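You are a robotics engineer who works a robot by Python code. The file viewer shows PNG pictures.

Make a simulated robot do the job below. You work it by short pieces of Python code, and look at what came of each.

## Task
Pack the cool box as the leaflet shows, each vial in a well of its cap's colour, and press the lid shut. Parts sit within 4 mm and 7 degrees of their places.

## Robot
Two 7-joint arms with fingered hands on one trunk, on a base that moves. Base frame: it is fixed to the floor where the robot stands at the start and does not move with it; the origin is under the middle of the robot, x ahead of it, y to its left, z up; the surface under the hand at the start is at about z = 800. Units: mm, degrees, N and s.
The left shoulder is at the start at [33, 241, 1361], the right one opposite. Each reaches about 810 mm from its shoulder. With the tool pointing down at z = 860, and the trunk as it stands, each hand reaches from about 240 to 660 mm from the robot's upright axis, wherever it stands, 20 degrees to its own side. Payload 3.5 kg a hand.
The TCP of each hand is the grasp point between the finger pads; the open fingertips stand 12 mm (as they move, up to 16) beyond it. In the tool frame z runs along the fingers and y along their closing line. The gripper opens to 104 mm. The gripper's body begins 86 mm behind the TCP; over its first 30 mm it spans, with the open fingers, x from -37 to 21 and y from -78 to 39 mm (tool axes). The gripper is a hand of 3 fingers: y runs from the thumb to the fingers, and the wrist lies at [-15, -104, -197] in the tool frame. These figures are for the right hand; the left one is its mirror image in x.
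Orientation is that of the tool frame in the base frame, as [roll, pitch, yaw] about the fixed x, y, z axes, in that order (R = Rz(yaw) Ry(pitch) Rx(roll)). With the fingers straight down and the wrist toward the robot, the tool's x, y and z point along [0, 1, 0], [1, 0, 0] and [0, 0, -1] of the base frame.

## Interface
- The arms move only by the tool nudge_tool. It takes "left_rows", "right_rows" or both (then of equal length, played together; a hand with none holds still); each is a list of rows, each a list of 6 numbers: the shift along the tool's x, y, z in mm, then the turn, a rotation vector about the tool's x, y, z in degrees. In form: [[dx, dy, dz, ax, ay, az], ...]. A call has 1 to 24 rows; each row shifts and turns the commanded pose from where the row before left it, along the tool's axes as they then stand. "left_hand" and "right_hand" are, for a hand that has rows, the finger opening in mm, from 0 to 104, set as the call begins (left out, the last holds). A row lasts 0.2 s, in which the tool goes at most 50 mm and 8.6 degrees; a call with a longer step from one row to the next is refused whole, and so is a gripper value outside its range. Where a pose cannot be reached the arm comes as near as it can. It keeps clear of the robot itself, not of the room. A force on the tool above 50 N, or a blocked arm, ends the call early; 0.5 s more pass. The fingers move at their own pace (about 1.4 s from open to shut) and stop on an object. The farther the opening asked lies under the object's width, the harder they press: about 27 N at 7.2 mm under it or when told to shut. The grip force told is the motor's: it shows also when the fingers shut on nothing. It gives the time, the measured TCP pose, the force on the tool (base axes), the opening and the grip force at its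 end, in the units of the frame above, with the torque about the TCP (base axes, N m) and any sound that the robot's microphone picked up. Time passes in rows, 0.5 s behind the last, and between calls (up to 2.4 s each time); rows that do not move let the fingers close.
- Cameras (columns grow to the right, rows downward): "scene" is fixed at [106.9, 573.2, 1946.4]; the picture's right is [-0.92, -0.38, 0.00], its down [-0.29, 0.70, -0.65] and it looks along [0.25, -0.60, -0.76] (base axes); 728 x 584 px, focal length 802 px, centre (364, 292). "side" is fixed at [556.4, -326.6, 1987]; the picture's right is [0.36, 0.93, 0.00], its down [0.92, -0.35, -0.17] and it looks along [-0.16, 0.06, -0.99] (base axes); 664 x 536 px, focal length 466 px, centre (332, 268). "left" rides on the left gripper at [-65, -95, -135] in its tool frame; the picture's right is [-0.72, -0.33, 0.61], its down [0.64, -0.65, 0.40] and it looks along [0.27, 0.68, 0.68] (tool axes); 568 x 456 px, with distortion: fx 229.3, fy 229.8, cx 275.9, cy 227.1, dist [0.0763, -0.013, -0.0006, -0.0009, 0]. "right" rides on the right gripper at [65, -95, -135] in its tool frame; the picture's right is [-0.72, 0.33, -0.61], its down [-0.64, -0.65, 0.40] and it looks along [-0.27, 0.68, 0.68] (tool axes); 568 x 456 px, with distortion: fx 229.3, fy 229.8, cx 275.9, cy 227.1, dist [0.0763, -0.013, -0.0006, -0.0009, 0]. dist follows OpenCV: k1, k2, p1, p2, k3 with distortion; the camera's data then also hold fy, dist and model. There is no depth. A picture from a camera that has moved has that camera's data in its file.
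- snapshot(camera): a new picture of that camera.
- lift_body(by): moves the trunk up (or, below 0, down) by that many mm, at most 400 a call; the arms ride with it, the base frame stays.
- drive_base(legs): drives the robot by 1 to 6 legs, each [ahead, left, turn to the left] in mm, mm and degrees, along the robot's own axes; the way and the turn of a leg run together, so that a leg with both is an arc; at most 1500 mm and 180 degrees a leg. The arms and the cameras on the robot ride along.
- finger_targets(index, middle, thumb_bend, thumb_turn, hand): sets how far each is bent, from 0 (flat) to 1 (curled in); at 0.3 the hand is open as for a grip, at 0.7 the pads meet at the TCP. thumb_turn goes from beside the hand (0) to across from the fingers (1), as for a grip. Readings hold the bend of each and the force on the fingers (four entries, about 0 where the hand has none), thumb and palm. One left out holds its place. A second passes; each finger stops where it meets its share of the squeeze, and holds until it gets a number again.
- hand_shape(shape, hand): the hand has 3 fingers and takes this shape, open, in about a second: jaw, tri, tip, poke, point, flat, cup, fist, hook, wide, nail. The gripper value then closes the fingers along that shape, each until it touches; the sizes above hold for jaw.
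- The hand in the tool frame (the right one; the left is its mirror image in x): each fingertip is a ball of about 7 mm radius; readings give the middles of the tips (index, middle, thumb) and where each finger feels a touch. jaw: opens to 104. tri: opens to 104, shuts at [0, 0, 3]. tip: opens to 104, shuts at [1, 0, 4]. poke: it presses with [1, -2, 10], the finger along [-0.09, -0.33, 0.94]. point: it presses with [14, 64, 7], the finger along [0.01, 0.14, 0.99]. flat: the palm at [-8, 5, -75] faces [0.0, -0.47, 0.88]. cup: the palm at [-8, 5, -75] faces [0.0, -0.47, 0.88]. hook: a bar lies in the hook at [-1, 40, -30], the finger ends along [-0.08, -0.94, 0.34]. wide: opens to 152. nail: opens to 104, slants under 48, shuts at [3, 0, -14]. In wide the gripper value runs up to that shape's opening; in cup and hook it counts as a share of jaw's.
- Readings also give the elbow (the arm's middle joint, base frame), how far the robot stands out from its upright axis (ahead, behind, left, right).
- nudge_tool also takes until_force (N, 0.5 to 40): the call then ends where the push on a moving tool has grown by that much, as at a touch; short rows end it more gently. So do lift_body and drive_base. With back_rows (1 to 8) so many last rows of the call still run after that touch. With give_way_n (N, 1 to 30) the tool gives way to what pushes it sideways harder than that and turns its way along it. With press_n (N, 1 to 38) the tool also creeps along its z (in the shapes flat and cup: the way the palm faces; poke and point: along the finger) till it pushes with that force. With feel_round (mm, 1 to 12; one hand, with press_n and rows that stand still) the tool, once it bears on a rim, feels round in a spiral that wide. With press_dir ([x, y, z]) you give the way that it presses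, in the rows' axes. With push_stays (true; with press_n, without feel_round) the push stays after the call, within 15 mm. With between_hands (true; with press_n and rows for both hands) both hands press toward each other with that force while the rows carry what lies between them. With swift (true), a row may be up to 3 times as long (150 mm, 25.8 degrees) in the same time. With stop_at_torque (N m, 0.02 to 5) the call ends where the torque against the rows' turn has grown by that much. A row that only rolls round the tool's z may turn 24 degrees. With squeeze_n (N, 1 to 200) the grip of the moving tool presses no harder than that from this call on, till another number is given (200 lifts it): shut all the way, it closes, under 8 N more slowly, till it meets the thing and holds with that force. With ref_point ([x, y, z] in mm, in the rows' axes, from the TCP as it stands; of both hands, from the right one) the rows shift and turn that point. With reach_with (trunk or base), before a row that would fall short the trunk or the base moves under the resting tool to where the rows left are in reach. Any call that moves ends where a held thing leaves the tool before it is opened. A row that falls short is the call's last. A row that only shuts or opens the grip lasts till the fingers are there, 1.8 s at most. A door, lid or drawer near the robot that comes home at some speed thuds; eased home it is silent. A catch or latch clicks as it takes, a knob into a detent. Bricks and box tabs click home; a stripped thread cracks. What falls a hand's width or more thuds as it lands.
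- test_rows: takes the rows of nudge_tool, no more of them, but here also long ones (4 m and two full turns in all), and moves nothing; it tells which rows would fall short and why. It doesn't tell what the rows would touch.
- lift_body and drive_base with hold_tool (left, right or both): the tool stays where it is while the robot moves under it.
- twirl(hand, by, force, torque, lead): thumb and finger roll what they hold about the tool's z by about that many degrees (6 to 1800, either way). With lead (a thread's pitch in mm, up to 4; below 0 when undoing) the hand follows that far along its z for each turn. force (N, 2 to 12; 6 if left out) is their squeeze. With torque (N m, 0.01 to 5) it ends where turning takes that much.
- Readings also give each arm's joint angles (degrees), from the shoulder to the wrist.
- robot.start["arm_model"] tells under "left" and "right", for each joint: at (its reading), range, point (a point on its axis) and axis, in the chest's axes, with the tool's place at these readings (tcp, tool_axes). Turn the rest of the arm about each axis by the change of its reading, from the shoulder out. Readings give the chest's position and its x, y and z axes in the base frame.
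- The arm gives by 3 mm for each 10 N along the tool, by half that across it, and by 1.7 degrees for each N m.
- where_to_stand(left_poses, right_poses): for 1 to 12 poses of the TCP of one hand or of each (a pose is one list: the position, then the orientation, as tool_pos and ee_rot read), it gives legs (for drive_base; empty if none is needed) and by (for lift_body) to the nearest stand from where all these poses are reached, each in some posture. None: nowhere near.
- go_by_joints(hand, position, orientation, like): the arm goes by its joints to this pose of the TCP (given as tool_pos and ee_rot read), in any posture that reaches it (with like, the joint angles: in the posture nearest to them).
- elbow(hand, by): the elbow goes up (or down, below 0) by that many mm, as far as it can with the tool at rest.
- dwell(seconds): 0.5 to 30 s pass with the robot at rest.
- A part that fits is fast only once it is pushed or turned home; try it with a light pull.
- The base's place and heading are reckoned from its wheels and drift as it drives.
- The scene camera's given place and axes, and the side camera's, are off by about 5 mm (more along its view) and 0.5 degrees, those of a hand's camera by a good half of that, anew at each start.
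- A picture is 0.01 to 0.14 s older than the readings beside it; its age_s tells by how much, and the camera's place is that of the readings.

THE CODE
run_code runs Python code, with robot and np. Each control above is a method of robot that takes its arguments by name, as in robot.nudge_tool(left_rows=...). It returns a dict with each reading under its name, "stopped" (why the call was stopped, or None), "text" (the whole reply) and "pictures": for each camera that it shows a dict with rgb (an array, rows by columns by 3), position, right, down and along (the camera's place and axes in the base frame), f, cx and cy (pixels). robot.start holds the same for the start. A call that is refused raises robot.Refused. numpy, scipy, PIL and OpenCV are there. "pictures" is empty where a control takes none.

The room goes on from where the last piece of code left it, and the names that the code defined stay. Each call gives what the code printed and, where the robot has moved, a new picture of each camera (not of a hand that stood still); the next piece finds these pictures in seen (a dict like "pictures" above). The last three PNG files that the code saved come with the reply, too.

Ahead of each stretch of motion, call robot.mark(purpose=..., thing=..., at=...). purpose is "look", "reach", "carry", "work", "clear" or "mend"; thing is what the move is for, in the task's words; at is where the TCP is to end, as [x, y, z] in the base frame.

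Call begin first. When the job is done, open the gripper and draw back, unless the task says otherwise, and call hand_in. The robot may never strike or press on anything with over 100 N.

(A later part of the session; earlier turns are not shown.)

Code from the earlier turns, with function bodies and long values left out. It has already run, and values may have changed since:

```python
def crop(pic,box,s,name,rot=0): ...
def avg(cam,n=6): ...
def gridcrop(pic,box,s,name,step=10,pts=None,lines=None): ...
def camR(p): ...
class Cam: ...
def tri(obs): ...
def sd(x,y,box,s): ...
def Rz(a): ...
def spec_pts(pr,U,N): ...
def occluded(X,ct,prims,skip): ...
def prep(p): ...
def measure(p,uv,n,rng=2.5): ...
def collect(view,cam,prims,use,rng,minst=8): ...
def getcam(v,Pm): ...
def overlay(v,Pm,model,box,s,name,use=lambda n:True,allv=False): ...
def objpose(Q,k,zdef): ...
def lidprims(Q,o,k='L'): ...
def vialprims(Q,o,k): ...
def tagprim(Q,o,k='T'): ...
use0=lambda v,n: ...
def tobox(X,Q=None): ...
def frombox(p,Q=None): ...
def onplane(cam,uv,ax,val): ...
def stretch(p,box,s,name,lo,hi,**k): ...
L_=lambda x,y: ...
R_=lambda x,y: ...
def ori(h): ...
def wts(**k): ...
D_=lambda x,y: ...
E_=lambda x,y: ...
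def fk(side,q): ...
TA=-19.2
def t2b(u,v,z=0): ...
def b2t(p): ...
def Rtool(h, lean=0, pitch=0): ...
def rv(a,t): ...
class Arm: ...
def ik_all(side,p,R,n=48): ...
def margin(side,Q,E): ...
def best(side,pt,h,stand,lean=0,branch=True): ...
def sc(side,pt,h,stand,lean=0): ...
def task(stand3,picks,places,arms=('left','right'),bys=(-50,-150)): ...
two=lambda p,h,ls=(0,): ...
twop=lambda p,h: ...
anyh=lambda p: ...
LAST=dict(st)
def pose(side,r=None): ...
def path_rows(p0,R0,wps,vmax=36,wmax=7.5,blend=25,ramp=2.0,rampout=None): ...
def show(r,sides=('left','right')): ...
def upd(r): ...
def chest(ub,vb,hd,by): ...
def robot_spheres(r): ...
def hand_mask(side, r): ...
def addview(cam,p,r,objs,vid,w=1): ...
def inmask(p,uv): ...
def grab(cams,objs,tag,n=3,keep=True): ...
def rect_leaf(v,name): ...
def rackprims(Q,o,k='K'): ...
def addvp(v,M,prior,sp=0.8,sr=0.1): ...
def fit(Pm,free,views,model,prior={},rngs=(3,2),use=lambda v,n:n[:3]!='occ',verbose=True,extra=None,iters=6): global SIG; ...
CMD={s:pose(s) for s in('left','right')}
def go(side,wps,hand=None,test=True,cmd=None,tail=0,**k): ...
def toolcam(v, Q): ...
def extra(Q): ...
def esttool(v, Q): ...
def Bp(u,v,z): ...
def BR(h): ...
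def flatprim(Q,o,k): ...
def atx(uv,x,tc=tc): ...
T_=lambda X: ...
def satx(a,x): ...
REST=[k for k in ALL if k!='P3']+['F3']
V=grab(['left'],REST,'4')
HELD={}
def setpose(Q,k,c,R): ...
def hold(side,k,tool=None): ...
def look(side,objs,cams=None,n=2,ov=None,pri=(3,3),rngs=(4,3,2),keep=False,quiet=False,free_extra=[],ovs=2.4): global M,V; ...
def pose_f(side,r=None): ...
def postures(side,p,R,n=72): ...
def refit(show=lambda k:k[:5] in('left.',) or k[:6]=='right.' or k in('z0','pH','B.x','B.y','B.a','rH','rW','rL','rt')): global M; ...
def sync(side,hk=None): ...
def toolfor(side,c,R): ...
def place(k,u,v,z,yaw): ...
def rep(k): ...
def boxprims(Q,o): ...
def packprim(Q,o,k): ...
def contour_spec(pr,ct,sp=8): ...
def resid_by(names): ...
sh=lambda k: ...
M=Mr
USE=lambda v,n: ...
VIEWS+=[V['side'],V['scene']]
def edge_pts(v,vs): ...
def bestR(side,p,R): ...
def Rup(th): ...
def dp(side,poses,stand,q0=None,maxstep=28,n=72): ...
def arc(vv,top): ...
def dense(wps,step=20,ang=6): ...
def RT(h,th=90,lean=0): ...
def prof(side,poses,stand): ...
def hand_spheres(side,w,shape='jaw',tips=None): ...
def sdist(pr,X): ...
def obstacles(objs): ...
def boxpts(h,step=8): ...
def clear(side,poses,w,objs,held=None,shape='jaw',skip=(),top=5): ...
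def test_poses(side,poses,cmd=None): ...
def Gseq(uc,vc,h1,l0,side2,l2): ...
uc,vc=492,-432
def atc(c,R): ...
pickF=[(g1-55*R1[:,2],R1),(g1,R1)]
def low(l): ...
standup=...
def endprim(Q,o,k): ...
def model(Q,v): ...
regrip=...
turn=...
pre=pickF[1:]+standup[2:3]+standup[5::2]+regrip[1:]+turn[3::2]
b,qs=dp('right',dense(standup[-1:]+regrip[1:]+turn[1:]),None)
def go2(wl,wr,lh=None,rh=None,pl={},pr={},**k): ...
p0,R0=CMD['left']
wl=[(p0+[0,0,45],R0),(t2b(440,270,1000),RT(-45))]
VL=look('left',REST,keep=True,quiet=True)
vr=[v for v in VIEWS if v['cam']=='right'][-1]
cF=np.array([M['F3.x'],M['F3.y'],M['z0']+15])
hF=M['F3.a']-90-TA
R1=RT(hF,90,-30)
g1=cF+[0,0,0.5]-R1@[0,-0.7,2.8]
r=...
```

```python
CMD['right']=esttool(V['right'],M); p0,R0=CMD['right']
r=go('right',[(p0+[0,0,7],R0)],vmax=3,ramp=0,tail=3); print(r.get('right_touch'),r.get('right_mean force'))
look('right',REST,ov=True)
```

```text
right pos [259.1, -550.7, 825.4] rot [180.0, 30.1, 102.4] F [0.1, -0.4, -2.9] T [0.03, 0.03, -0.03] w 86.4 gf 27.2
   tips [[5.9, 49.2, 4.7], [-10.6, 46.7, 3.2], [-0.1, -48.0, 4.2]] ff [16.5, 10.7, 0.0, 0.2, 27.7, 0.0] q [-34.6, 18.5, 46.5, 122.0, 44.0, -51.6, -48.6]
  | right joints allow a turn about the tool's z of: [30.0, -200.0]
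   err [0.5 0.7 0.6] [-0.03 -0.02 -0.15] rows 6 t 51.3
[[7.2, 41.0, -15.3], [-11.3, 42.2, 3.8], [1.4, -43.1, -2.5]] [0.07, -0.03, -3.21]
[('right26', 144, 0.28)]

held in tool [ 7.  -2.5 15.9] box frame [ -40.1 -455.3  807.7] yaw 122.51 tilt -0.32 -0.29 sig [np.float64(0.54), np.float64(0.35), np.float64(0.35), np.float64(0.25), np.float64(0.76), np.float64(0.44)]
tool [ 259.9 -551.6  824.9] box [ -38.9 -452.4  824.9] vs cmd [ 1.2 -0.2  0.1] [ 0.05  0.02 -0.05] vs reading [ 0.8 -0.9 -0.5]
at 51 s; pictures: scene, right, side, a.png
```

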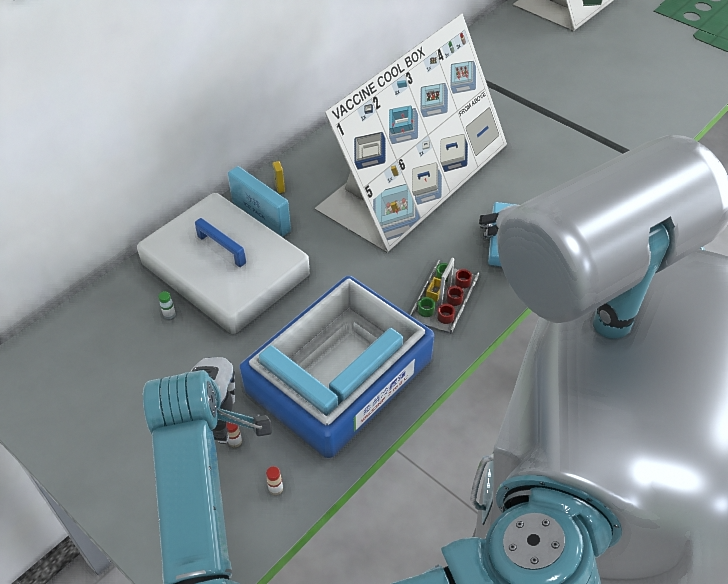

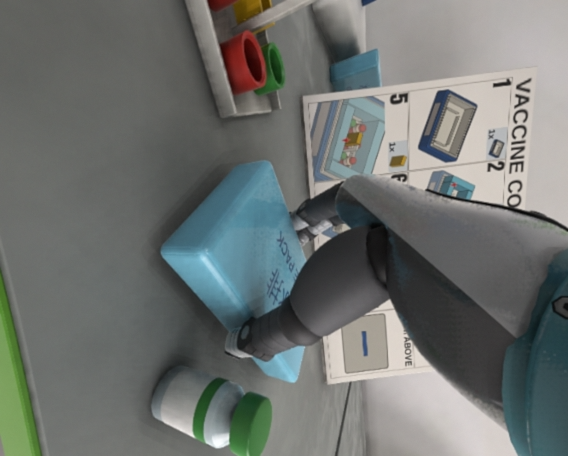

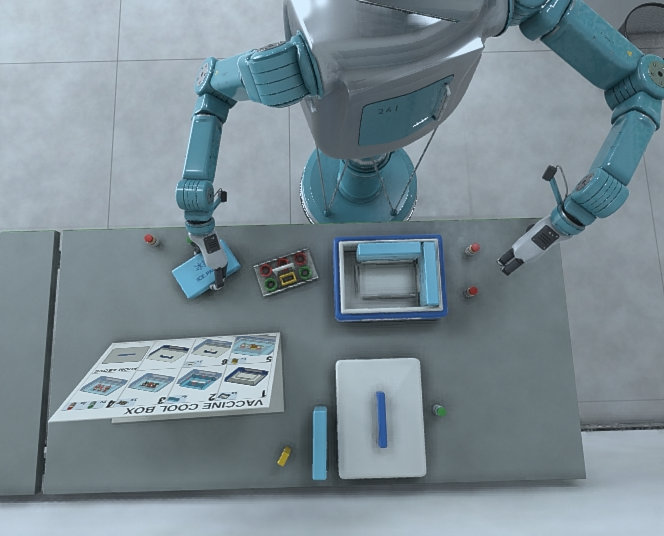

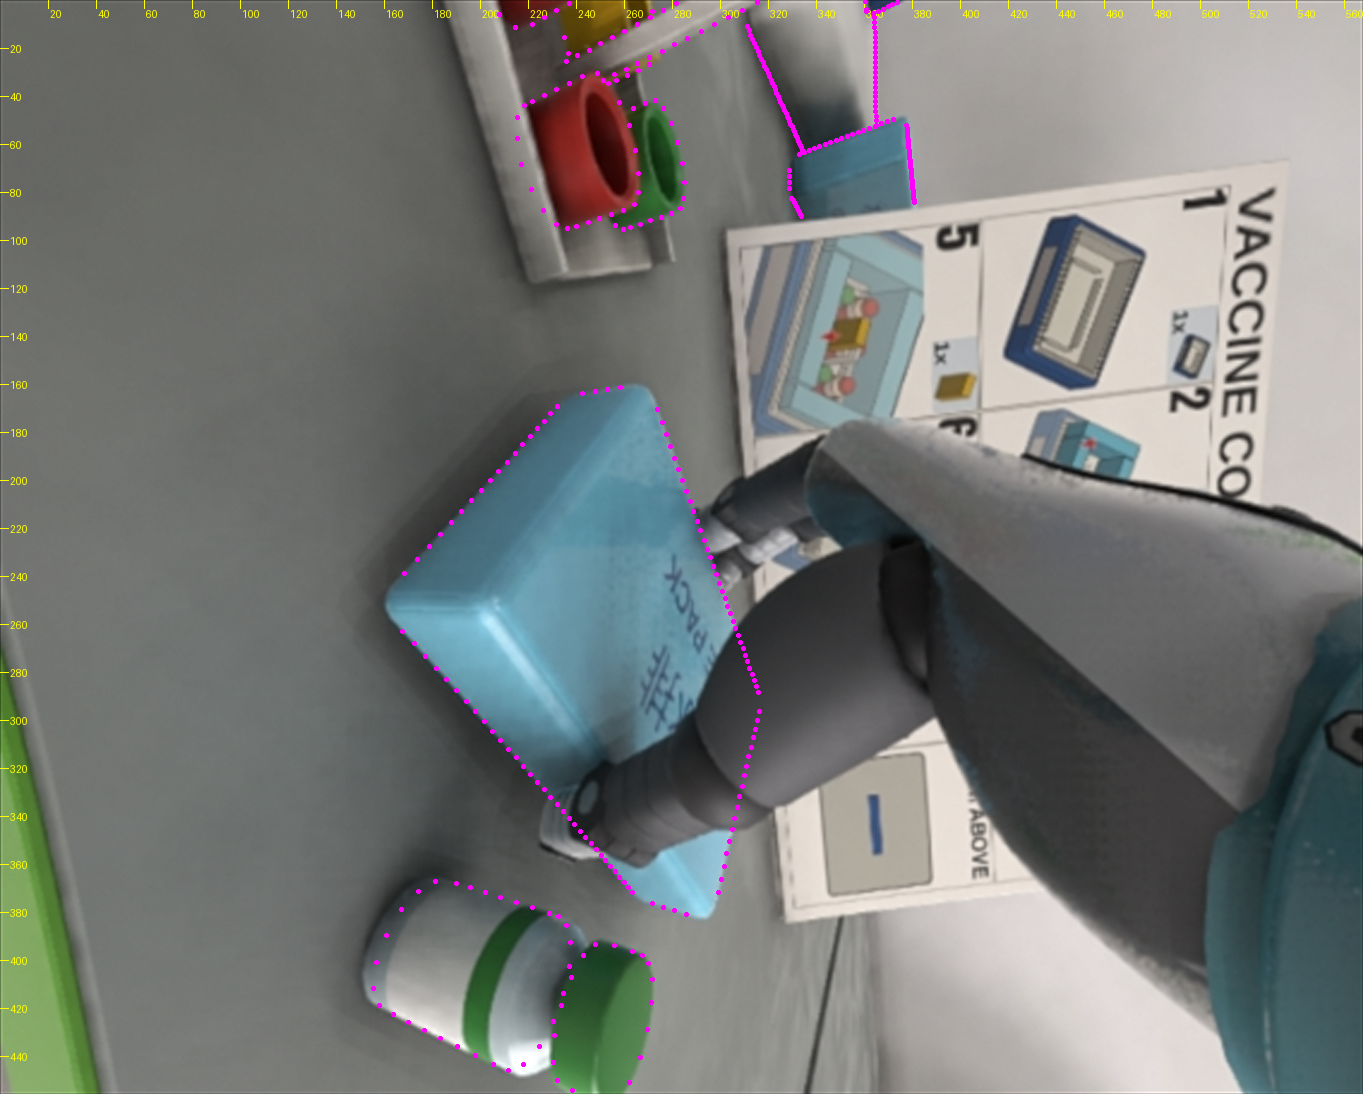

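```python
CMD['right']=esttool(V['right'],M)
Rflat=Rz(TA+90); au=t2b(1,0)
def stand_pose(l,h):
    Ro_=rv(au,np.radians(l))@Rflat; t=np.radians(l)
    c=t2b(uc,vc,M['z0']+h+75*np.sin(t)+15*np.cos(t)-1.2*np.sin(2*t))
    return toolfor('right',c-Ro_@[0,0,15],Ro_)
wp=[stand_pose(0,6)]+[stand_pose(l,6) for l in(15,30,45,60,75,90)]
p0,R0=CMD['right']
clear('right',dense([CMD['right']]+wp,5),84,REST,boxpts((75,42.2,15))@HELD['right'][1].T+HELD['right'][0]+HELD['right'][1]@[0,0,15],top=6)
robot.mark(purpose='mend',thing='ice pack',at=stand_pose(90,0)[0].round().tolist())
r=go('right',wp,vmax=14,wmax=5,blend=6,ramp=2); print(r.get('right_touch'))
look('right',REST,cams=['side'],ov=True) if False else None
def held_end(tag='Eh'):
    hc,hR,kind=HELD['right']
    # re-express the held pack with its origin on the lower end, local x along its height
    A=np.array([[0,0,1.],[-1,0,0],[0,-1,0]])
    HELD['right']=(hc+hR@[-75,0,15],hR@A,'E')
if not r['stopped']:
    held_end(); look('right',REST,cams=['side','scene'],ov=True)
```

```text
clear: table/held 4.3@26, table/index 9.0@14, table/thumb 10.8@14, g2body/thumb 12.0@0, g2cap/thumb 13.6@0, table/middle 17.6@14 of 35
right pos [322.2, -572.3, 884.7] rot [-178.5, -59.4, 69.5] F [0.1, 0.4, -3.2] T [-0.04, -0.03, 0.01] w 86.3 gf 27.1
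   tips [[4.8, 49.0, 4.2], [-11.9, 46.5, 3.8], [-0.1, -48.0, 4.2]] ff [14.1, 10.5, 0.0, 0.0, 24.9, 0.0] q [8.4, 36.3, 67.4, 59.3, 77.7, -101.4, -19.9]
  | right joints allow a turn about the tool's z of: [120.0, -30.0]
   err [-2.1  0.4  0.8] [-0.32 -0.02 -0.34] rows 27 t 57.5
[[6.9, 41.7, -13.6], [-12.4, 42.3, 3.9], [-0.1, -42.6, -2.0]]
[('right27', 282, 0.18), ('side27', 686, 0.17), ('scene27', 537, 0.14)]

held in tool [-67.2  -1.6  39.9] box frame [  25.8 -451.2  806.4] yaw -0.13 tilt -1.50 0.16 sig [np.float64(0.53), np.float64(0.55), np.float64(0.4), np.float64(0.49), np.float64(0.3), np.float64(0.19)]
tool [ 323.7 -572.9  884.5] box [  28.4 -451.6  884.5] vs cmd [-0.6 -0.2  0.6] [-0.17 -0.13 -0.13] vs reading [ 1.5 -0.6 -0.2]
at 58 s; pictures: scene, right, side, a.png
```

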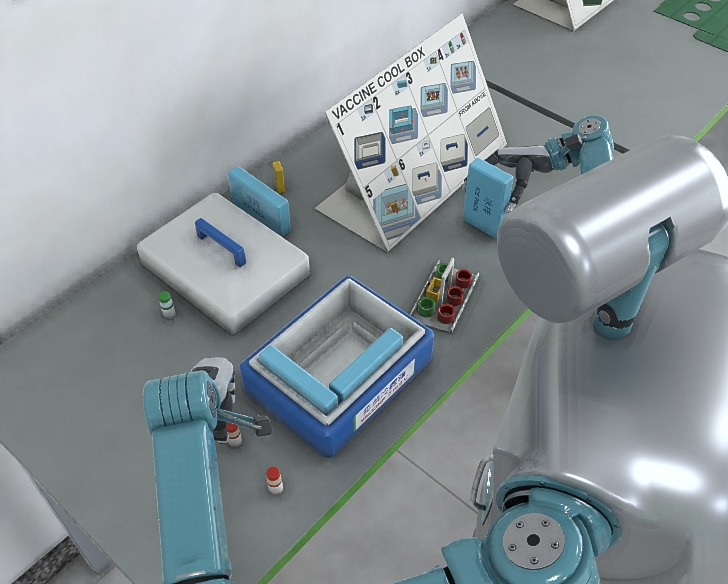

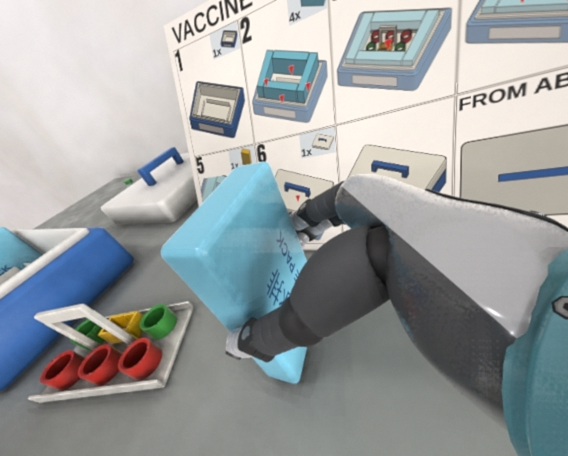

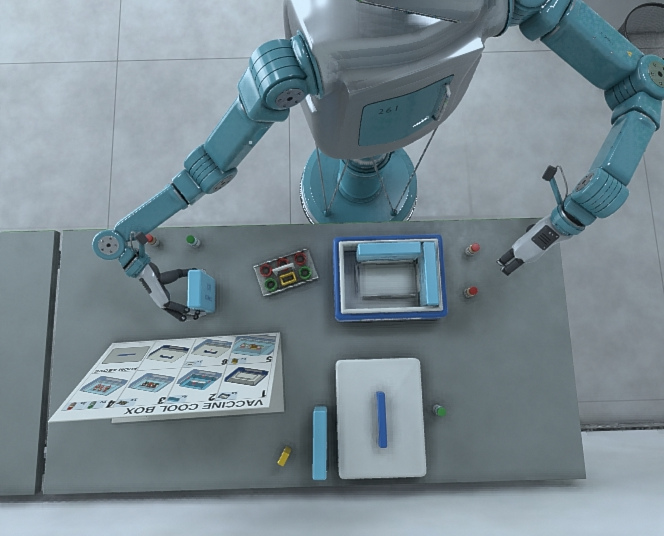

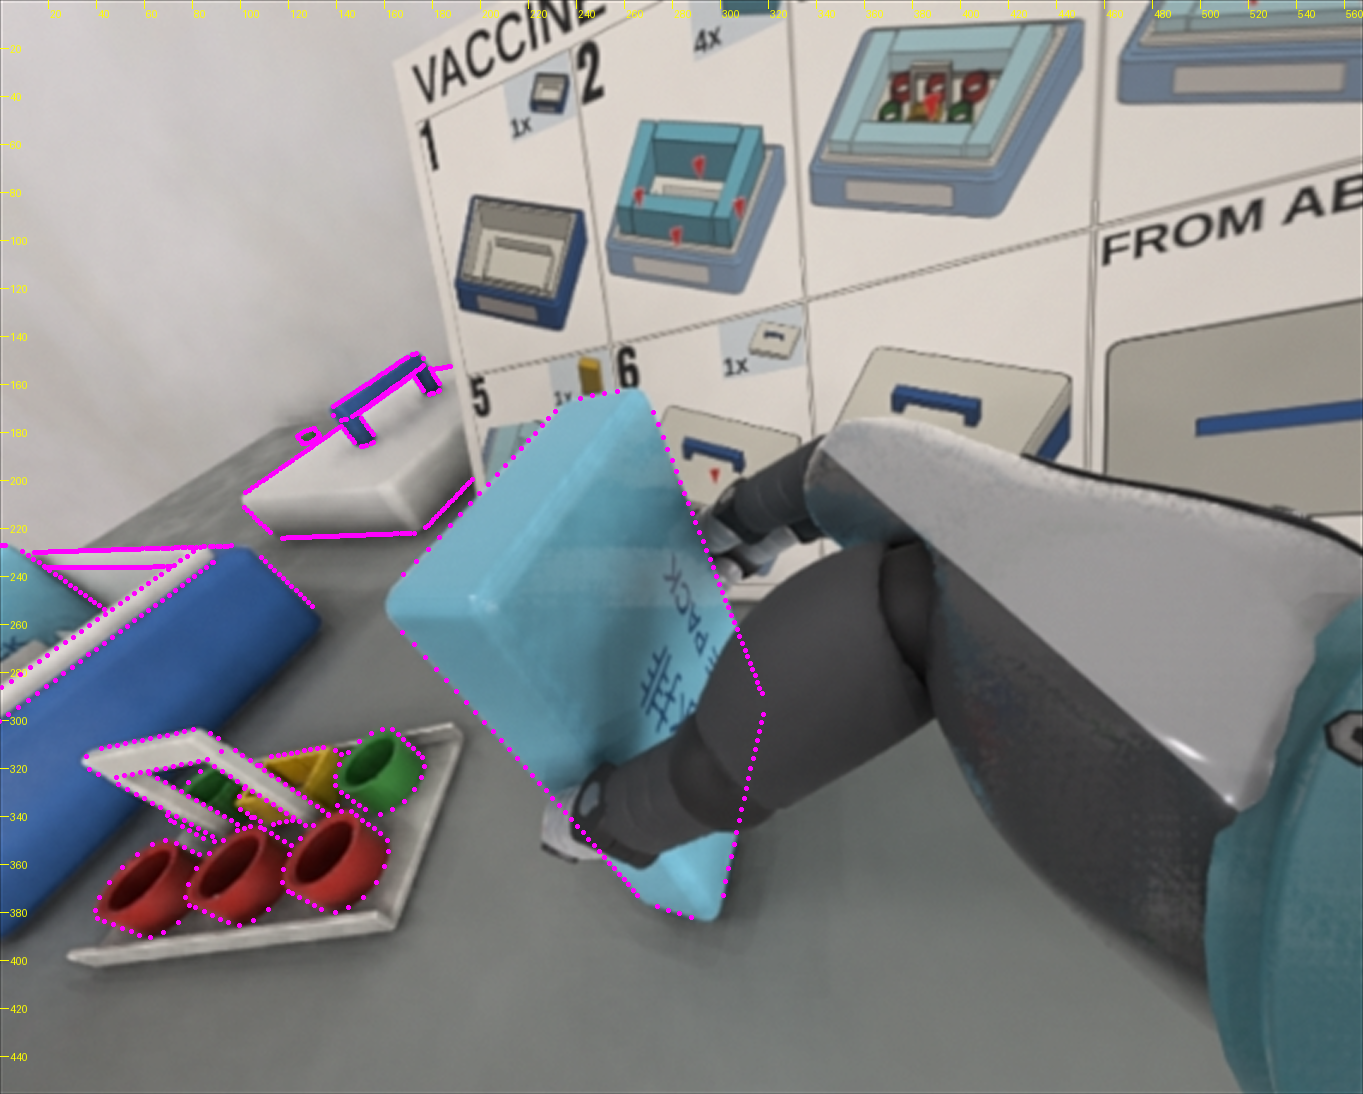

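```python
VIEWS.append(V['right']); sync('right')
cE=t2b(uc-0.5,vc,M['z0']); 
w1=toolfor('right',cE+[0,0,3],Rz(TA)); w2=toolfor('right',cE+[0,0,-2.5],Rz(TA))
r=go('right',[w1,w2],vmax=1.5,wmax=1,blend=0,ramp=0,until_force=3.5,tail=2); print(r.get('right_mean force'))
look('right',REST,cams=['side','scene'],pri=(1,1))
```

```text
held [-67.2  -1.6  39.9] box [  25.8 -451.2  806.4] yaw -0.13 tilt -1.50 0.16
STOPPED stopped in row 7 (right hand): the force on the tool changed by as much as was asked; the commanded pose now lies on the row's line, as far along as the tool got
right pos [322.0, -573.4, 877.1] rot [-178.4, -60.9, 69.5] F [0.3, -1.1, -2.9] T [-0.03, -0.01, -0.05] w 85.6 gf 26.9
   tips [[4.8, 49.0, 4.2], [-11.9, 46.5, 3.8], [0.7, -47.9, 3.2]] ff [14.5, 11.0, 0.0, 0.0, 25.9, 0.1] q [9.0, 36.9, 67.3, 55.9, 78.0, -101.3, -21.4]
  | right joints allow a turn about the tool's z of: [120.0, -20.0]
  | stopped in row 7 (right hand): the force on the tool changed by as much as was asked; the commanded pose now lies on the row's line, as far along as the tool got
   err [-1.5 -0.7  0.5] [-0.08  0.28 -0.18] rows 8 t 59.4
None
[('right28', 276, 0.21), ('side28', 682, 0.17), ('scene28', 540, 0.14)]

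held in tool [-67.7  -1.8  39. ] box frame [  25.3 -450.3  800.4] yaw -0.13 tilt -0.41 0.27 sig [np.float64(0.56), np.float64(0.52), np.float64(0.37), np.float64(0.47), np.float64(0.29), np.float64(0.19)]
tool [ 323.5 -572.9  878.5] box [  28.1 -451.7  878.5] vs cmd [1.5 0.5 1.4] [ 0.16 -0.09  0.03] vs reading [1.5 0.5 1.4]
at 59 s; pictures: scene, right, side
```

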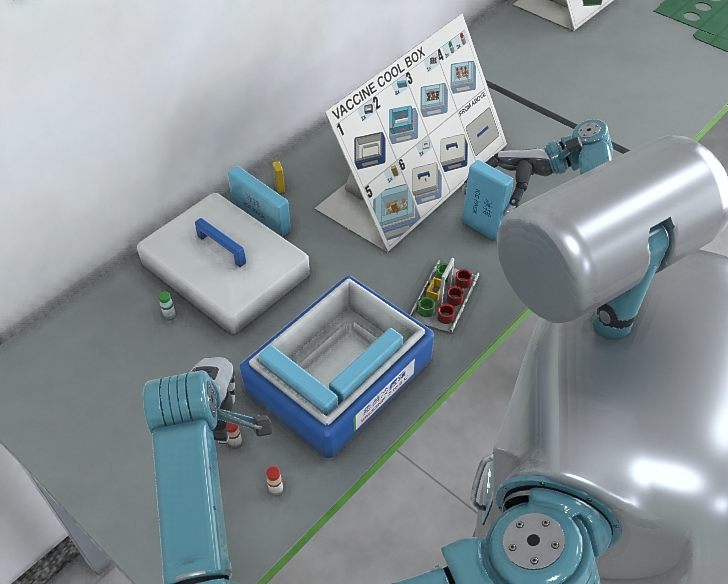

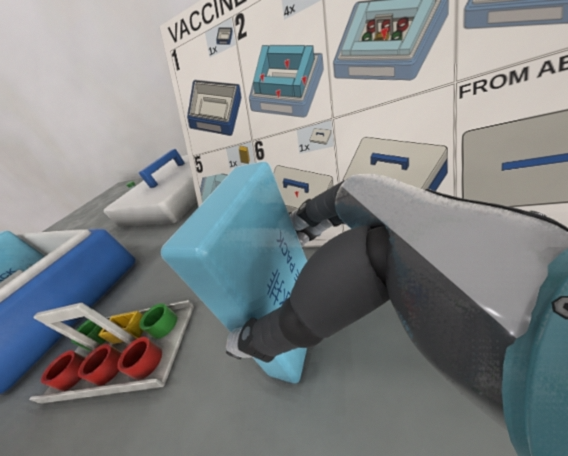

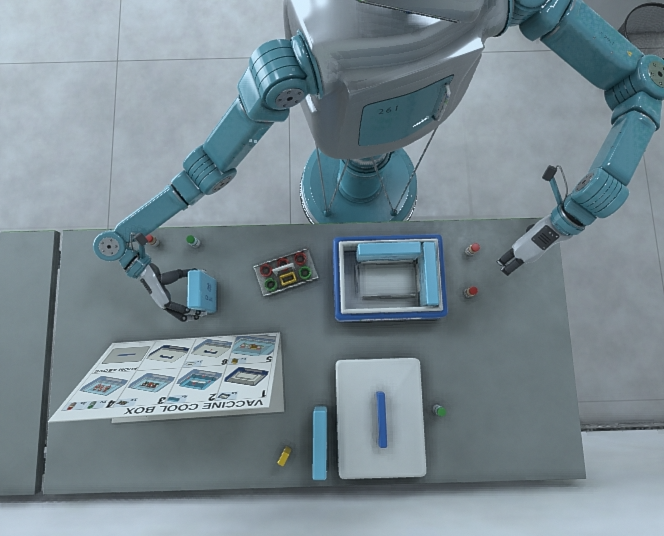

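```python
sync('right'); hk=[o for o in V['right']['objs'] if o[1:2]=='h'][0]
M.update({'E3.x':M[hk+'.x'],'E3.y':M[hk+'.y'],'E3.a':M[hk+'.a']}); del HELD['right']; REST.append('E3')
r=upd(robot.nudge_tool(right_rows=[[0]*6],right_hand=104)); show(r,['right'])
fe=['E3.x','E3.y','E3.a']
CMD['right']=look('right',REST,cams=['side','scene'],free_extra=fe,keep=True)
cE=np.array([M['E3.x'],M['E3.y'],M['z0']+75]); hE=M['E3.a']-TA; dE=Rz(M['E3.a'])@[1,0,0]
R2=RT(hE-90,90,82); g2=cE+dE*(-42.2+24)-R2@[0,-0.8,3.5]
e=CMD['right']
regrip=[(e[0]-44*e[1][:,2],e[1]),(t2b(425,vc-65,915),RT(-40,90,70)),(t2b(400,vc-14,895),RT(-80,90,80)),(g2-55*R2[:,2],R2)]
rows,Pn,Rn=path_rows(*e,regrip,vmax=22,wmax=7,blend=12)
clear('right',dense([e]+list(zip(Pn,Rn)),4),104,REST,top=8)
go('right',regrip,vmax=22,wmax=7,blend=12,test='only')
```

```text
held [-67.7  -1.8  39. ] box [  25.3 -450.3  800.4] yaw -0.13 tilt -0.41 0.27
right pos [322.0, -573.3, 877.1] rot [-178.1, -61.1, 69.2] F [-0.2, 0.1, -0.3] T [0.0, 0.01, -0.02] w 97.2 gf 0.0
   tips [[6.5, 58.8, 2.9], [-10.6, 59.4, 3.4], [0.0, -58.6, 1.7]] ff [0.0, 0.0, 0.0, 0.0, 0.0, 0.0] q [9.0, 36.9, 67.3, 55.7, 78.0, -101.3, -21.5]
  | right joints allow a turn about the tool's z of: [120.0, -20.0]
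[('right29', 287, 0.2), ('side29', 703, 0.18), ('scene29', 539, 0.14)]
E3.x 321.31±0.31; E3.y -569.69±0.28; E3.a -19.05±0.45
tool [ 323.4 -573.   878.9] box [  28.1 -451.8  878.9] vs cmd [-0.1 -0.1  0.5] [-0.05  0.01  0.  ] vs reading [1.4 0.3 1.8]
clear: E3/thumb 4.8@0, E3/index 7.6@0, E3/middle 12.6@0, g2cap/middle 14.2@58, g2cap/body 17.3@58, g2body/middle 33.9@58, g2body/body 34.4@58, g2cap/index 35.7@58 of 59
17 every row is in reach
right fingertips at the last pose, as now bent (base frame): [[233.0, -602.0, 888.0], [231.0, -602.0, 871.0], [269.0, -490.0, 883.0]]
at 67 s; pictures: scene, right, side
```

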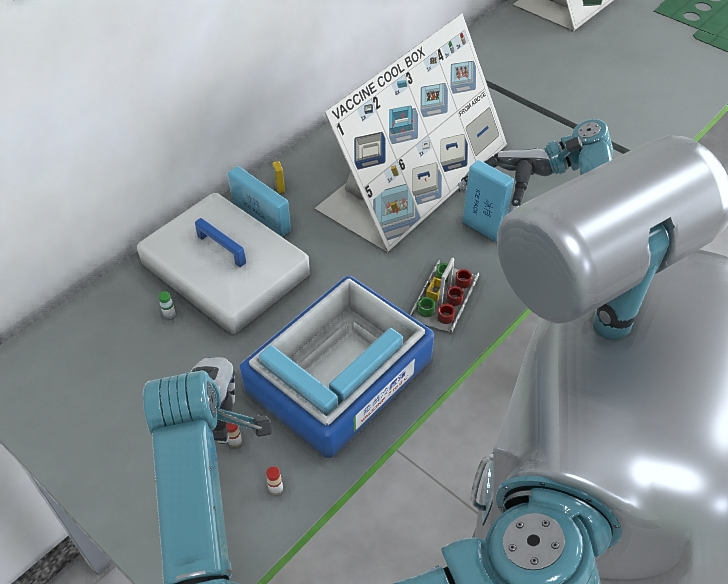

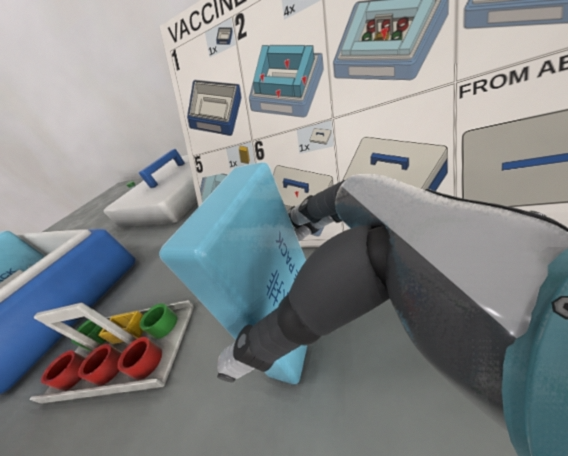

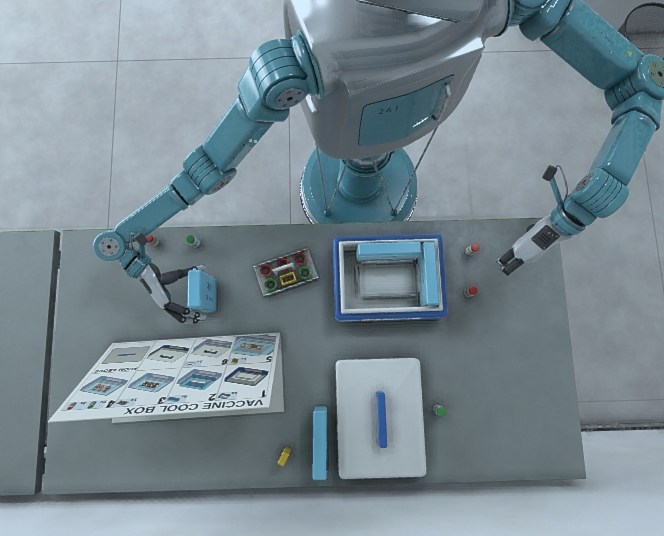

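```python
robot.mark(purpose='mend',thing='ice pack',at=g2.round().tolist())
regrip[-1]=(g2-48*R2[:,2],R2)
r=go('right',regrip,vmax=22,wmax=7,blend=12)
print(r['right_elbow'])
CMD['right']=look('right',REST,cams=['side','scene'],free_extra=fe,keep=True,ov=True)
```

```text
right pos [254.4, -547.3, 881.2] rot [-177.9, -81.8, -21.1] F [-0.1, -0.4, 0.4] T [0.0, -0.02, 0.0] w 97.2 gf 0.0
   tips [[6.5, 58.8, 2.9], [-10.6, 59.4, 3.4], [0.0, -58.6, 1.7]] ff [0.1, 0.0, 0.1, 0.0, 0.0, 0.0] q [-35.8, -3.7, 33.0, 118.4, 103.6, 25.1, 5.1]
  | right joints allow a turn about the tool's z of: [40.0, -290.0]
   err [-1.2  0.6 -1.9] [0.35 0.09 0.03] rows 17 t 72.1
[-124.1, -236.7, 971.5]
[('right30', 59, 0.2), ('side30', 712, 0.17), ('scene30', 537, 0.14)]
E3.x 322.11±0.35; E3.y -569.19±0.33; E3.a -18.96±0.32
tool [ 254.6 -548.3  883.3] box [ -45.  -451.   883.3] vs cmd [-1.  -0.4  0.2] [0.22 0.05 0.17] vs reading [ 0.2 -1.   2.1]
at 73 s; pictures: scene, right, side, a.png
```

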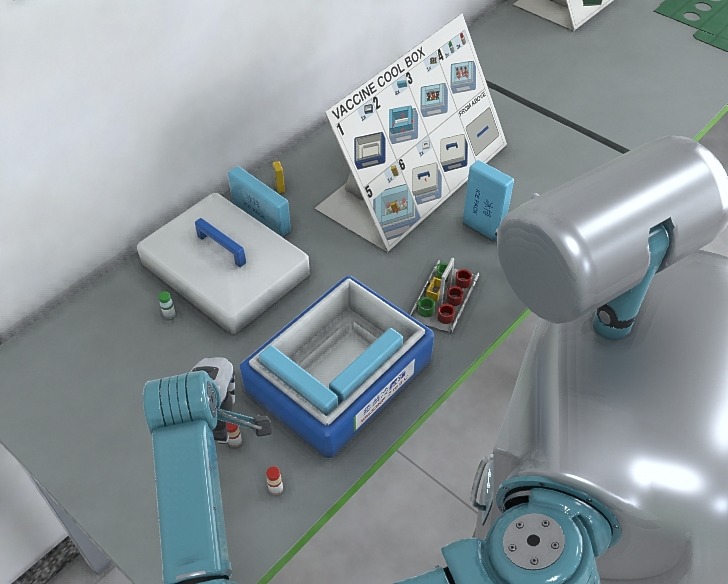

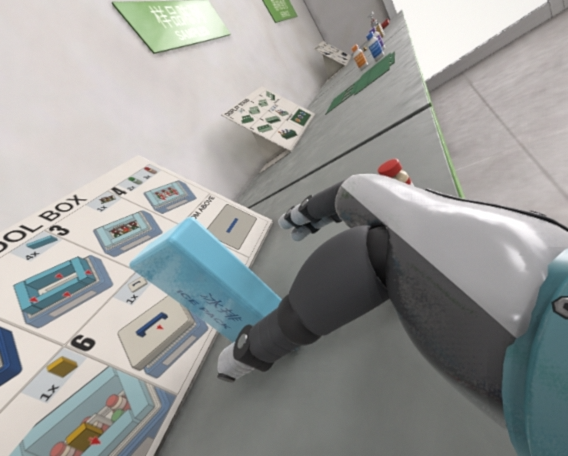

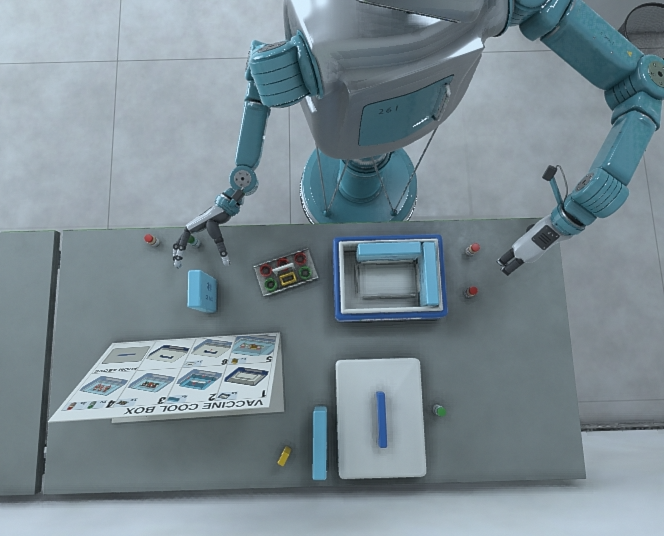

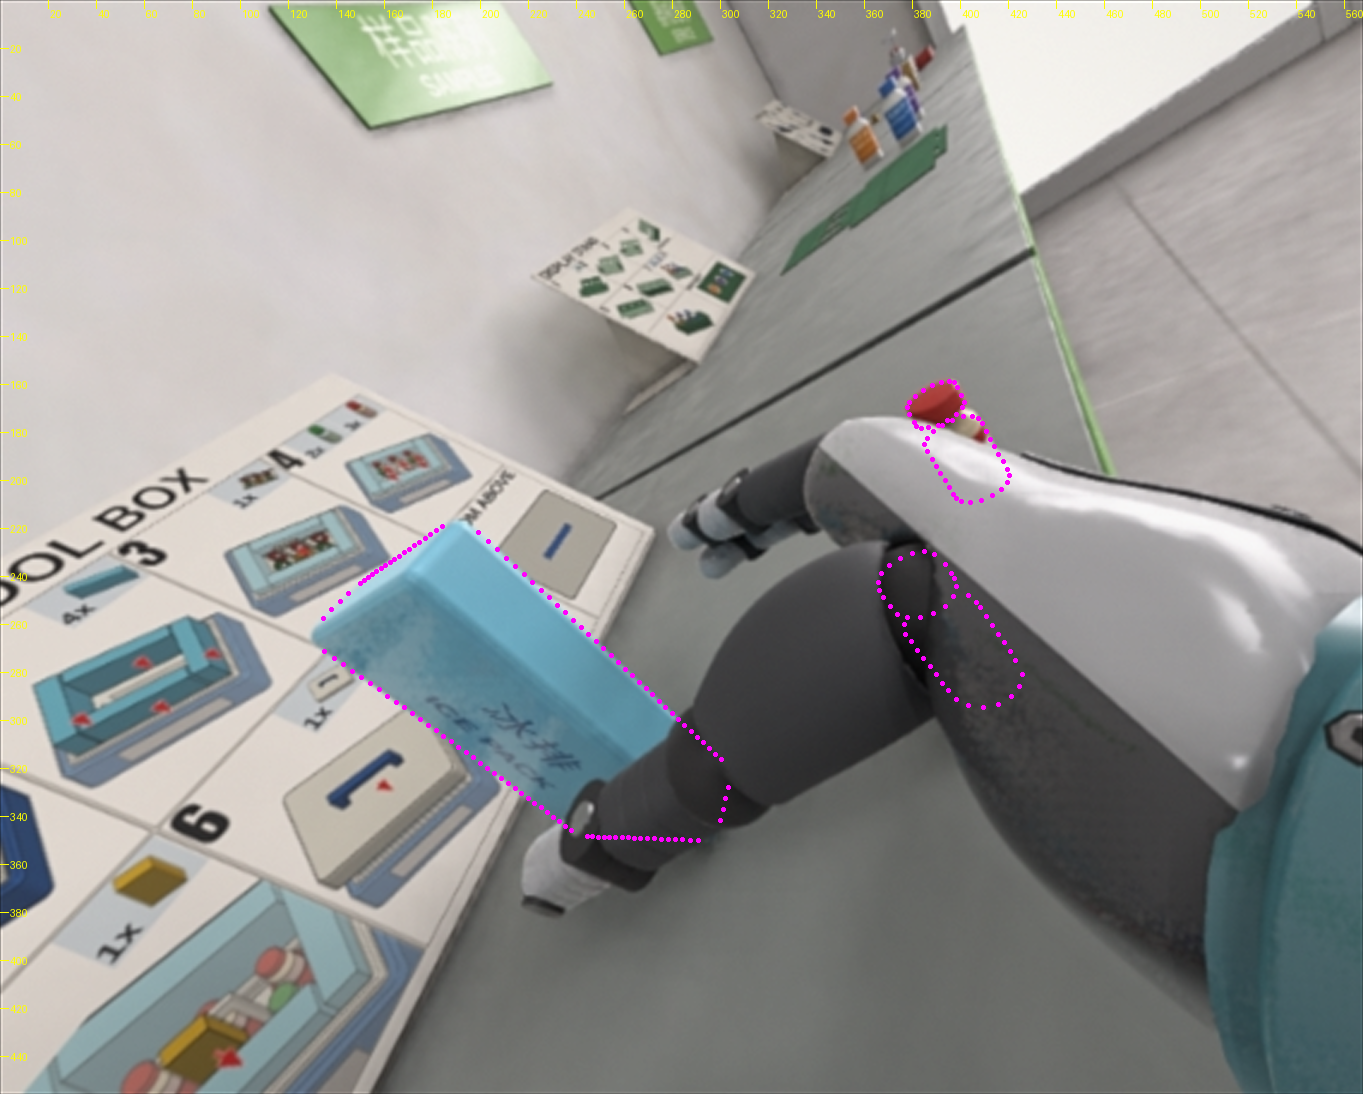

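```python
cE=np.array([M['E3.x'],M['E3.y'],M['z0']+75]); hE=M['E3.a']-TA; dE=Rz(M['E3.a'])@[1,0,0]
R2=RT(hE-90,90,82); g2=cE+dE*(-42.2+24)-R2@[0,-0.8,3.5]
c2=R2.T@(cE-g2)
def turnpose(l,h=6,yaw=0,d=(0,0)):
    R=RT(hE-90+yaw,90,82-l); t=np.radians(l)
    return (cE+t2b(d[0],d[1],h-75+75*np.cos(t)+42.2*np.sin(t)-1.5*np.sin(2*t))-R@c2,R)
tn=[(g2,R2)]+[turnpose(l) for l in(0,15,30,45,60,75,90)]
test_poses('right',tn)
post=[(t2b(520,-440,930),RT(-45,90,-8)),(t2b(520,-440,960),RT(30,90,-8)),(t2b(526,-230,985),RT(60,90,-8)),(t2b(465,-75,985),RT(90,90,-8)),(t2b(465,-75,905),RT(90,90,-8))]
test_poses('right',tn+post)
test_poses('right',tn+[(t2b(500,-440,930),RT(-45,90,-8)),(t2b(520,-400,960),RT(0,90,-8)),(t2b(526,-230,985),RT(0,90,-8)),(t2b(526,20,985),RT(0,90,-8)),(t2b(526,20,905),RT(0,90,-8))])
test_poses('right',tn+[(t2b(490,-300,985),RT(-90,90,-8)),(t2b(465,-75,985),RT(-90,90,-8)),(t2b(465,-75,905),RT(-90,90,-8))])
b,qs=dp('right',dense([CMD['right']]+tn),None,q0=np.array(LAST['right_joint angles'])); print(b); print(qs[::3].round())
```

```text
right hand would fall short: row 5, 6, 7, 8 (row 5: joint 5 at its end (1 is at the shoulder); short by 4.0 mm and 15.0 degrees; another posture of the arm reaches the last pose; with reach_with the robot looks for a place from which the rows are in reach)
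right hand would fall short: row 5, 6, 7, 8, 9, 10, 11, 12, 13 (row 5: joint 5 at its end (1 is at the shoulder); short by 4.0 mm and 15.0 degrees; another posture of the arm reaches the last pose; with reach_with the robot looks for a place from which the rows are in reach)
right hand would fall short: row 5, 6, 7, 8, 9, 10, 11, 12 (row 5: joint 5 at its end (1 is at the shoulder); short by 4.0 mm and 15.0 degrees; another posture of the arm reaches the last pose; with reach_with the robot looks for a place from which the rows are in reach)
right hand would fall short: row 5, 6, 7, 8, 9, 10, 11 (row 5: joint 5 at its end (1 is at the shoulder); short by 4.0 mm and 15.0 degrees; another posture of the arm reaches the last pose; with reach_with the robot looks for a place from which the rows are in reach)
-3.799016987512278
[[ -39.    3.   28.  118.  105.   32.    8.]
 [ -30.    6.   28.  113.  110.   33.    1.]
 [ -40.   24.   21.  123.  133.   53.  -11.]
 [ -41.   32.   25.  131.  157.   67.  -31.]
 [  -9.    3.   43.  133.  168.   76.  -94.]
 [   2.    8.   42.  129.  163.   94. -107.]
 [  11.   12.   38.  120.  155.  106. -117.]
 [  17.   20.   31.  107.  152.  115. -120.]]
at 75 s; pictures: scene, side
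```

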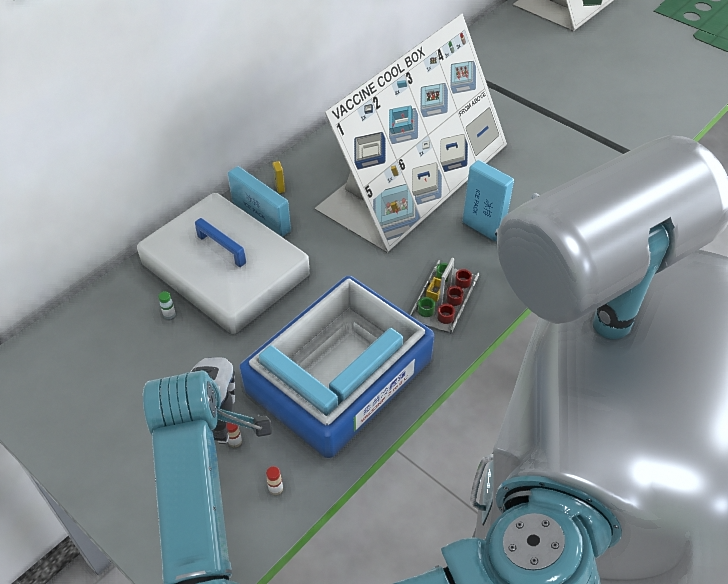

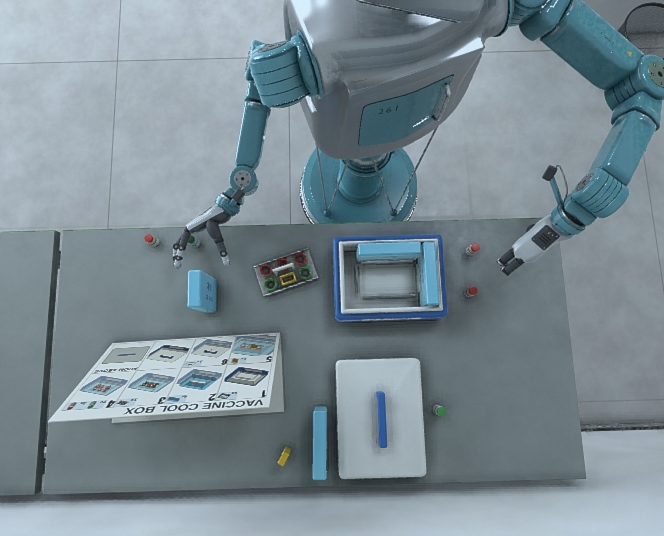

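```python
heldE=(boxpts((42.2,15,75))@Rz(M['E3.a']).T+cE-g2)@R2
post=[(t2b(526,-230,985),RT(45,90,-8)),(t2b(465,-75,985),RT(90,90,-8)),(t2b(465,-75,905),RT(90,90,-8))]
post2=[(t2b(500,-400,985),RT(0,90,-8)),(t2b(526,-230,985),RT(0,90,-8)),(t2b(526,20,985),RT(0,90,-8)),(t2b(526,20,905),RT(0,90,-8))]
for yaws in([0,20,35,45,55,65,75,85,90],[0,30,45,45,50,55,60,70,80],[0,10,20,30,40,50,60,70,80]):
    ls=[0,0,5,15,30,45,60,75,90]; hs=[5,12,16,14,8,6,6,6,6]
    tn=[(g2,R2)]+[turnpose(l,h,y) for l,h,y in zip(ls,hs,yaws)]
    print(yaws); test_poses('right',tn+post); test_poses('right',tn+post2)
    clear('right',dense(tn,5),28,[k for k in REST if k!='E3'],heldE,top=6)
    b,qs=dp('right',dense([CMD['right']]+tn),None,q0=np.array(LAST['right_joint angles'])); print(b,qs[::4,4:6].round().tolist())
```

```text
[0, 20, 35, 45, 55, 65, 75, 85, 90]
every row is in reach
right hand would fall short: row 12, 13, 14 (row 12: joint 2, 5 at its end (1 is at the shoulder); short by 153.0 mm and 0.0 degrees; another posture of the arm reaches the last pose; with reach_with the robot looks for a place from which the rows are in reach)
clear: table/held 0.0@0, g2cap/body 14.3@5, g2cap/middle 27.7@0, g2body/body 30.2@0, table/body 33.4@0, g2body/middle 39.2@0 of 32
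25.417118021242324 [[105.0, 32.0], [111.0, 33.0], [120.0, -4.0], [111.0, -22.0], [97.0, -33.0], [82.0, -50.0], [71.0, -64.0], [59.0, -73.0], [44.0, -72.0]]
[0, 30, 45, 45, 50, 55, 60, 70, 80]
every row is in reach
right hand would fall short: row 12, 13, 14 (row 12: joint 2, 5 at its end (1 is at the shoulder); short by 151.0 mm and 0.0 degrees; another posture of the arm reaches the last pose; with reach_with the robot looks for a place from which the rows are in reach)
clear: table/held 0.0@0, g2cap/body 5.6@7, g2body/body 20.8@7, g2cap/middle 27.7@0, table/body 33.4@0, g2cap/thumb 36.0@7 of 30
25.400341253059487 [[105.0, 32.0], [111.0, 33.0], [126.0, -4.0], [107.0, -38.0], [85.0, -45.0], [69.0, -50.0], [54.0, -56.0], [45.0, -67.0], [35.0, -65.0]]
[0, 10, 20, 30, 40, 50, 60, 70, 80]
every row is in reach
right hand would fall short: row 12, 13, 14 (row 12: joint 2, 5 at its end (1 is at the shoulder); short by 153.0 mm and 0.0 degrees; another posture of the arm reaches the last pose; with reach_with the robot looks for a place from which the rows are in reach)
clear: table/held 0.0@0, g2cap/body 15.3@0, g2cap/middle 27.7@0, g2body/body 30.2@0, table/body 33.4@0, g2body/middle 39.2@0 of 29
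-99.0 [[-75.0, -37.0], [-68.0, -37.0], [-37.0, -8.0], [60.0, -58.0], [51.0, -74.0], [40.0, -89.0], [27.0, -97.0], [15.0, -97.0]]
at 79 s; pictures: scene, side
```

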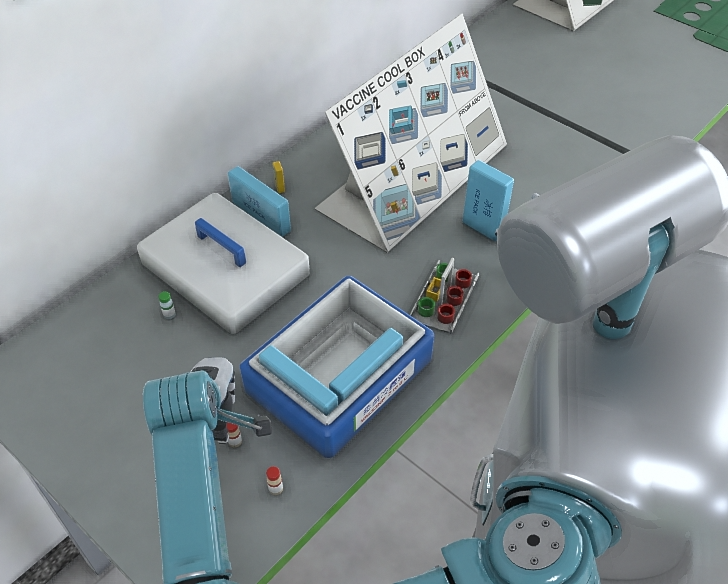

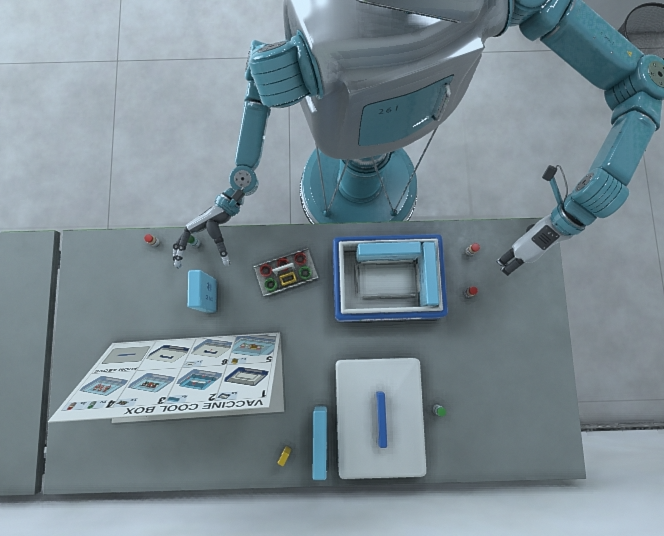

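```python
r=go('right',[(g2,R2)],hand=56,vmax=12,ramp=1)
CMD['right']=look('right',REST,cams=['side','scene'],free_extra=fe,keep=True)
tp,tR=CMD['right']; cE=np.array([M['E3.x'],M['E3.y'],M['z0']+75]); print('centre in tool',(tR.T@(cE-tp)).round(1))
dy=(tR.T@(cE-tp))[1]+0.8
r=go('right',[(tp+tR@[0,dy,0],tR)],hand=0,tail=7); print(r.get('right_touch'))
hold('right','E3'); REST.remove('E3')
look('right',REST,cams=['side','scene'],ov=True)
```

```text
right pos [301.0, -561.1, 875.8] rot [178.9, -82.1, -17.8] F [-0.1, 0.1, 0.1] T [0.03, 0.01, 0.01] w 56.0 gf 0.1
   tips [[6.1, 35.3, 4.4], [-10.5, 36.2, 3.6], [-0.2, -35.8, 3.1]] ff [0.1, 0.0, 0.0, 0.1, 0.0, 0.0] q [-32.3, 9.6, 24.7, 113.1, 109.4, 37.4, 4.2]
  | right joints allow a turn about the tool's z of: [40.0, -230.0]
   err [-0.4  1.8 -0.7] [-0.18 -0.05  0.08] rows 6 t 82.6
[('right31', 69, 0.24), ('side31', 704, 0.18), ('scene31', 537, 0.14)]
E3.x 322.72±0.34; E3.y -568.61±0.39; E3.a -19.73±0.39
tool [ 302.2 -562.6  876.9] box [   4.7 -448.9  876.9] vs cmd [0.9 0.3 0.4] [-0.18 -0.05  0.01] vs reading [ 1.2 -1.5  1.1]
centre in tool [ 2.  -1.  21.2]
right pos [301.2, -561.2, 875.3] rot [179.7, -82.0, -18.5] F [-0.3, 0.8, 0.1] T [0.06, 0.03, -0.01] w 20.7 gf 27.2
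   tips [[8.2, 17.7, 3.7], [-11.4, 17.6, 4.4], [0.8, -21.5, 3.2]] ff [17.2, 9.7, 0.0, 0.0, 27.4, 0.0] q [-32.8, 10.8, 23.7, 112.9, 109.6, 38.6, 5.1]
  | right joints allow a turn about the tool's z of: [40.0, -230.0]
   err [-1.1  1.2 -1.6] [0.14 0.06 0.16] rows 8 t 86.0
[[8.3, 14.9, 2.9], [-10.9, 13.9, 3.9], [1.4, -15.8, 2.4]]
[('right32', 75, 0.14), ('side32', 696, 0.18), ('scene32', 538, 0.14)]

held in tool [-71.7  -1.7  31.8] box frame [  26.2 -447.9  800.5] yaw 0.12 tilt -0.81 -0.28 sig [np.float64(0.55), np.float64(0.57), np.float64(0.51), np.float64(0.36), np.float64(0.2), np.float64(0.28)]
tool [ 301.9 -563.3  875.8] box [   4.6 -449.6  875.8] vs cmd [-0.4 -0.8 -1.1] [ 0.11 -0.02  0.13] vs reading [ 0.7 -2.1  0.5]
at 86 s; pictures: scene, right, side, a.png
```

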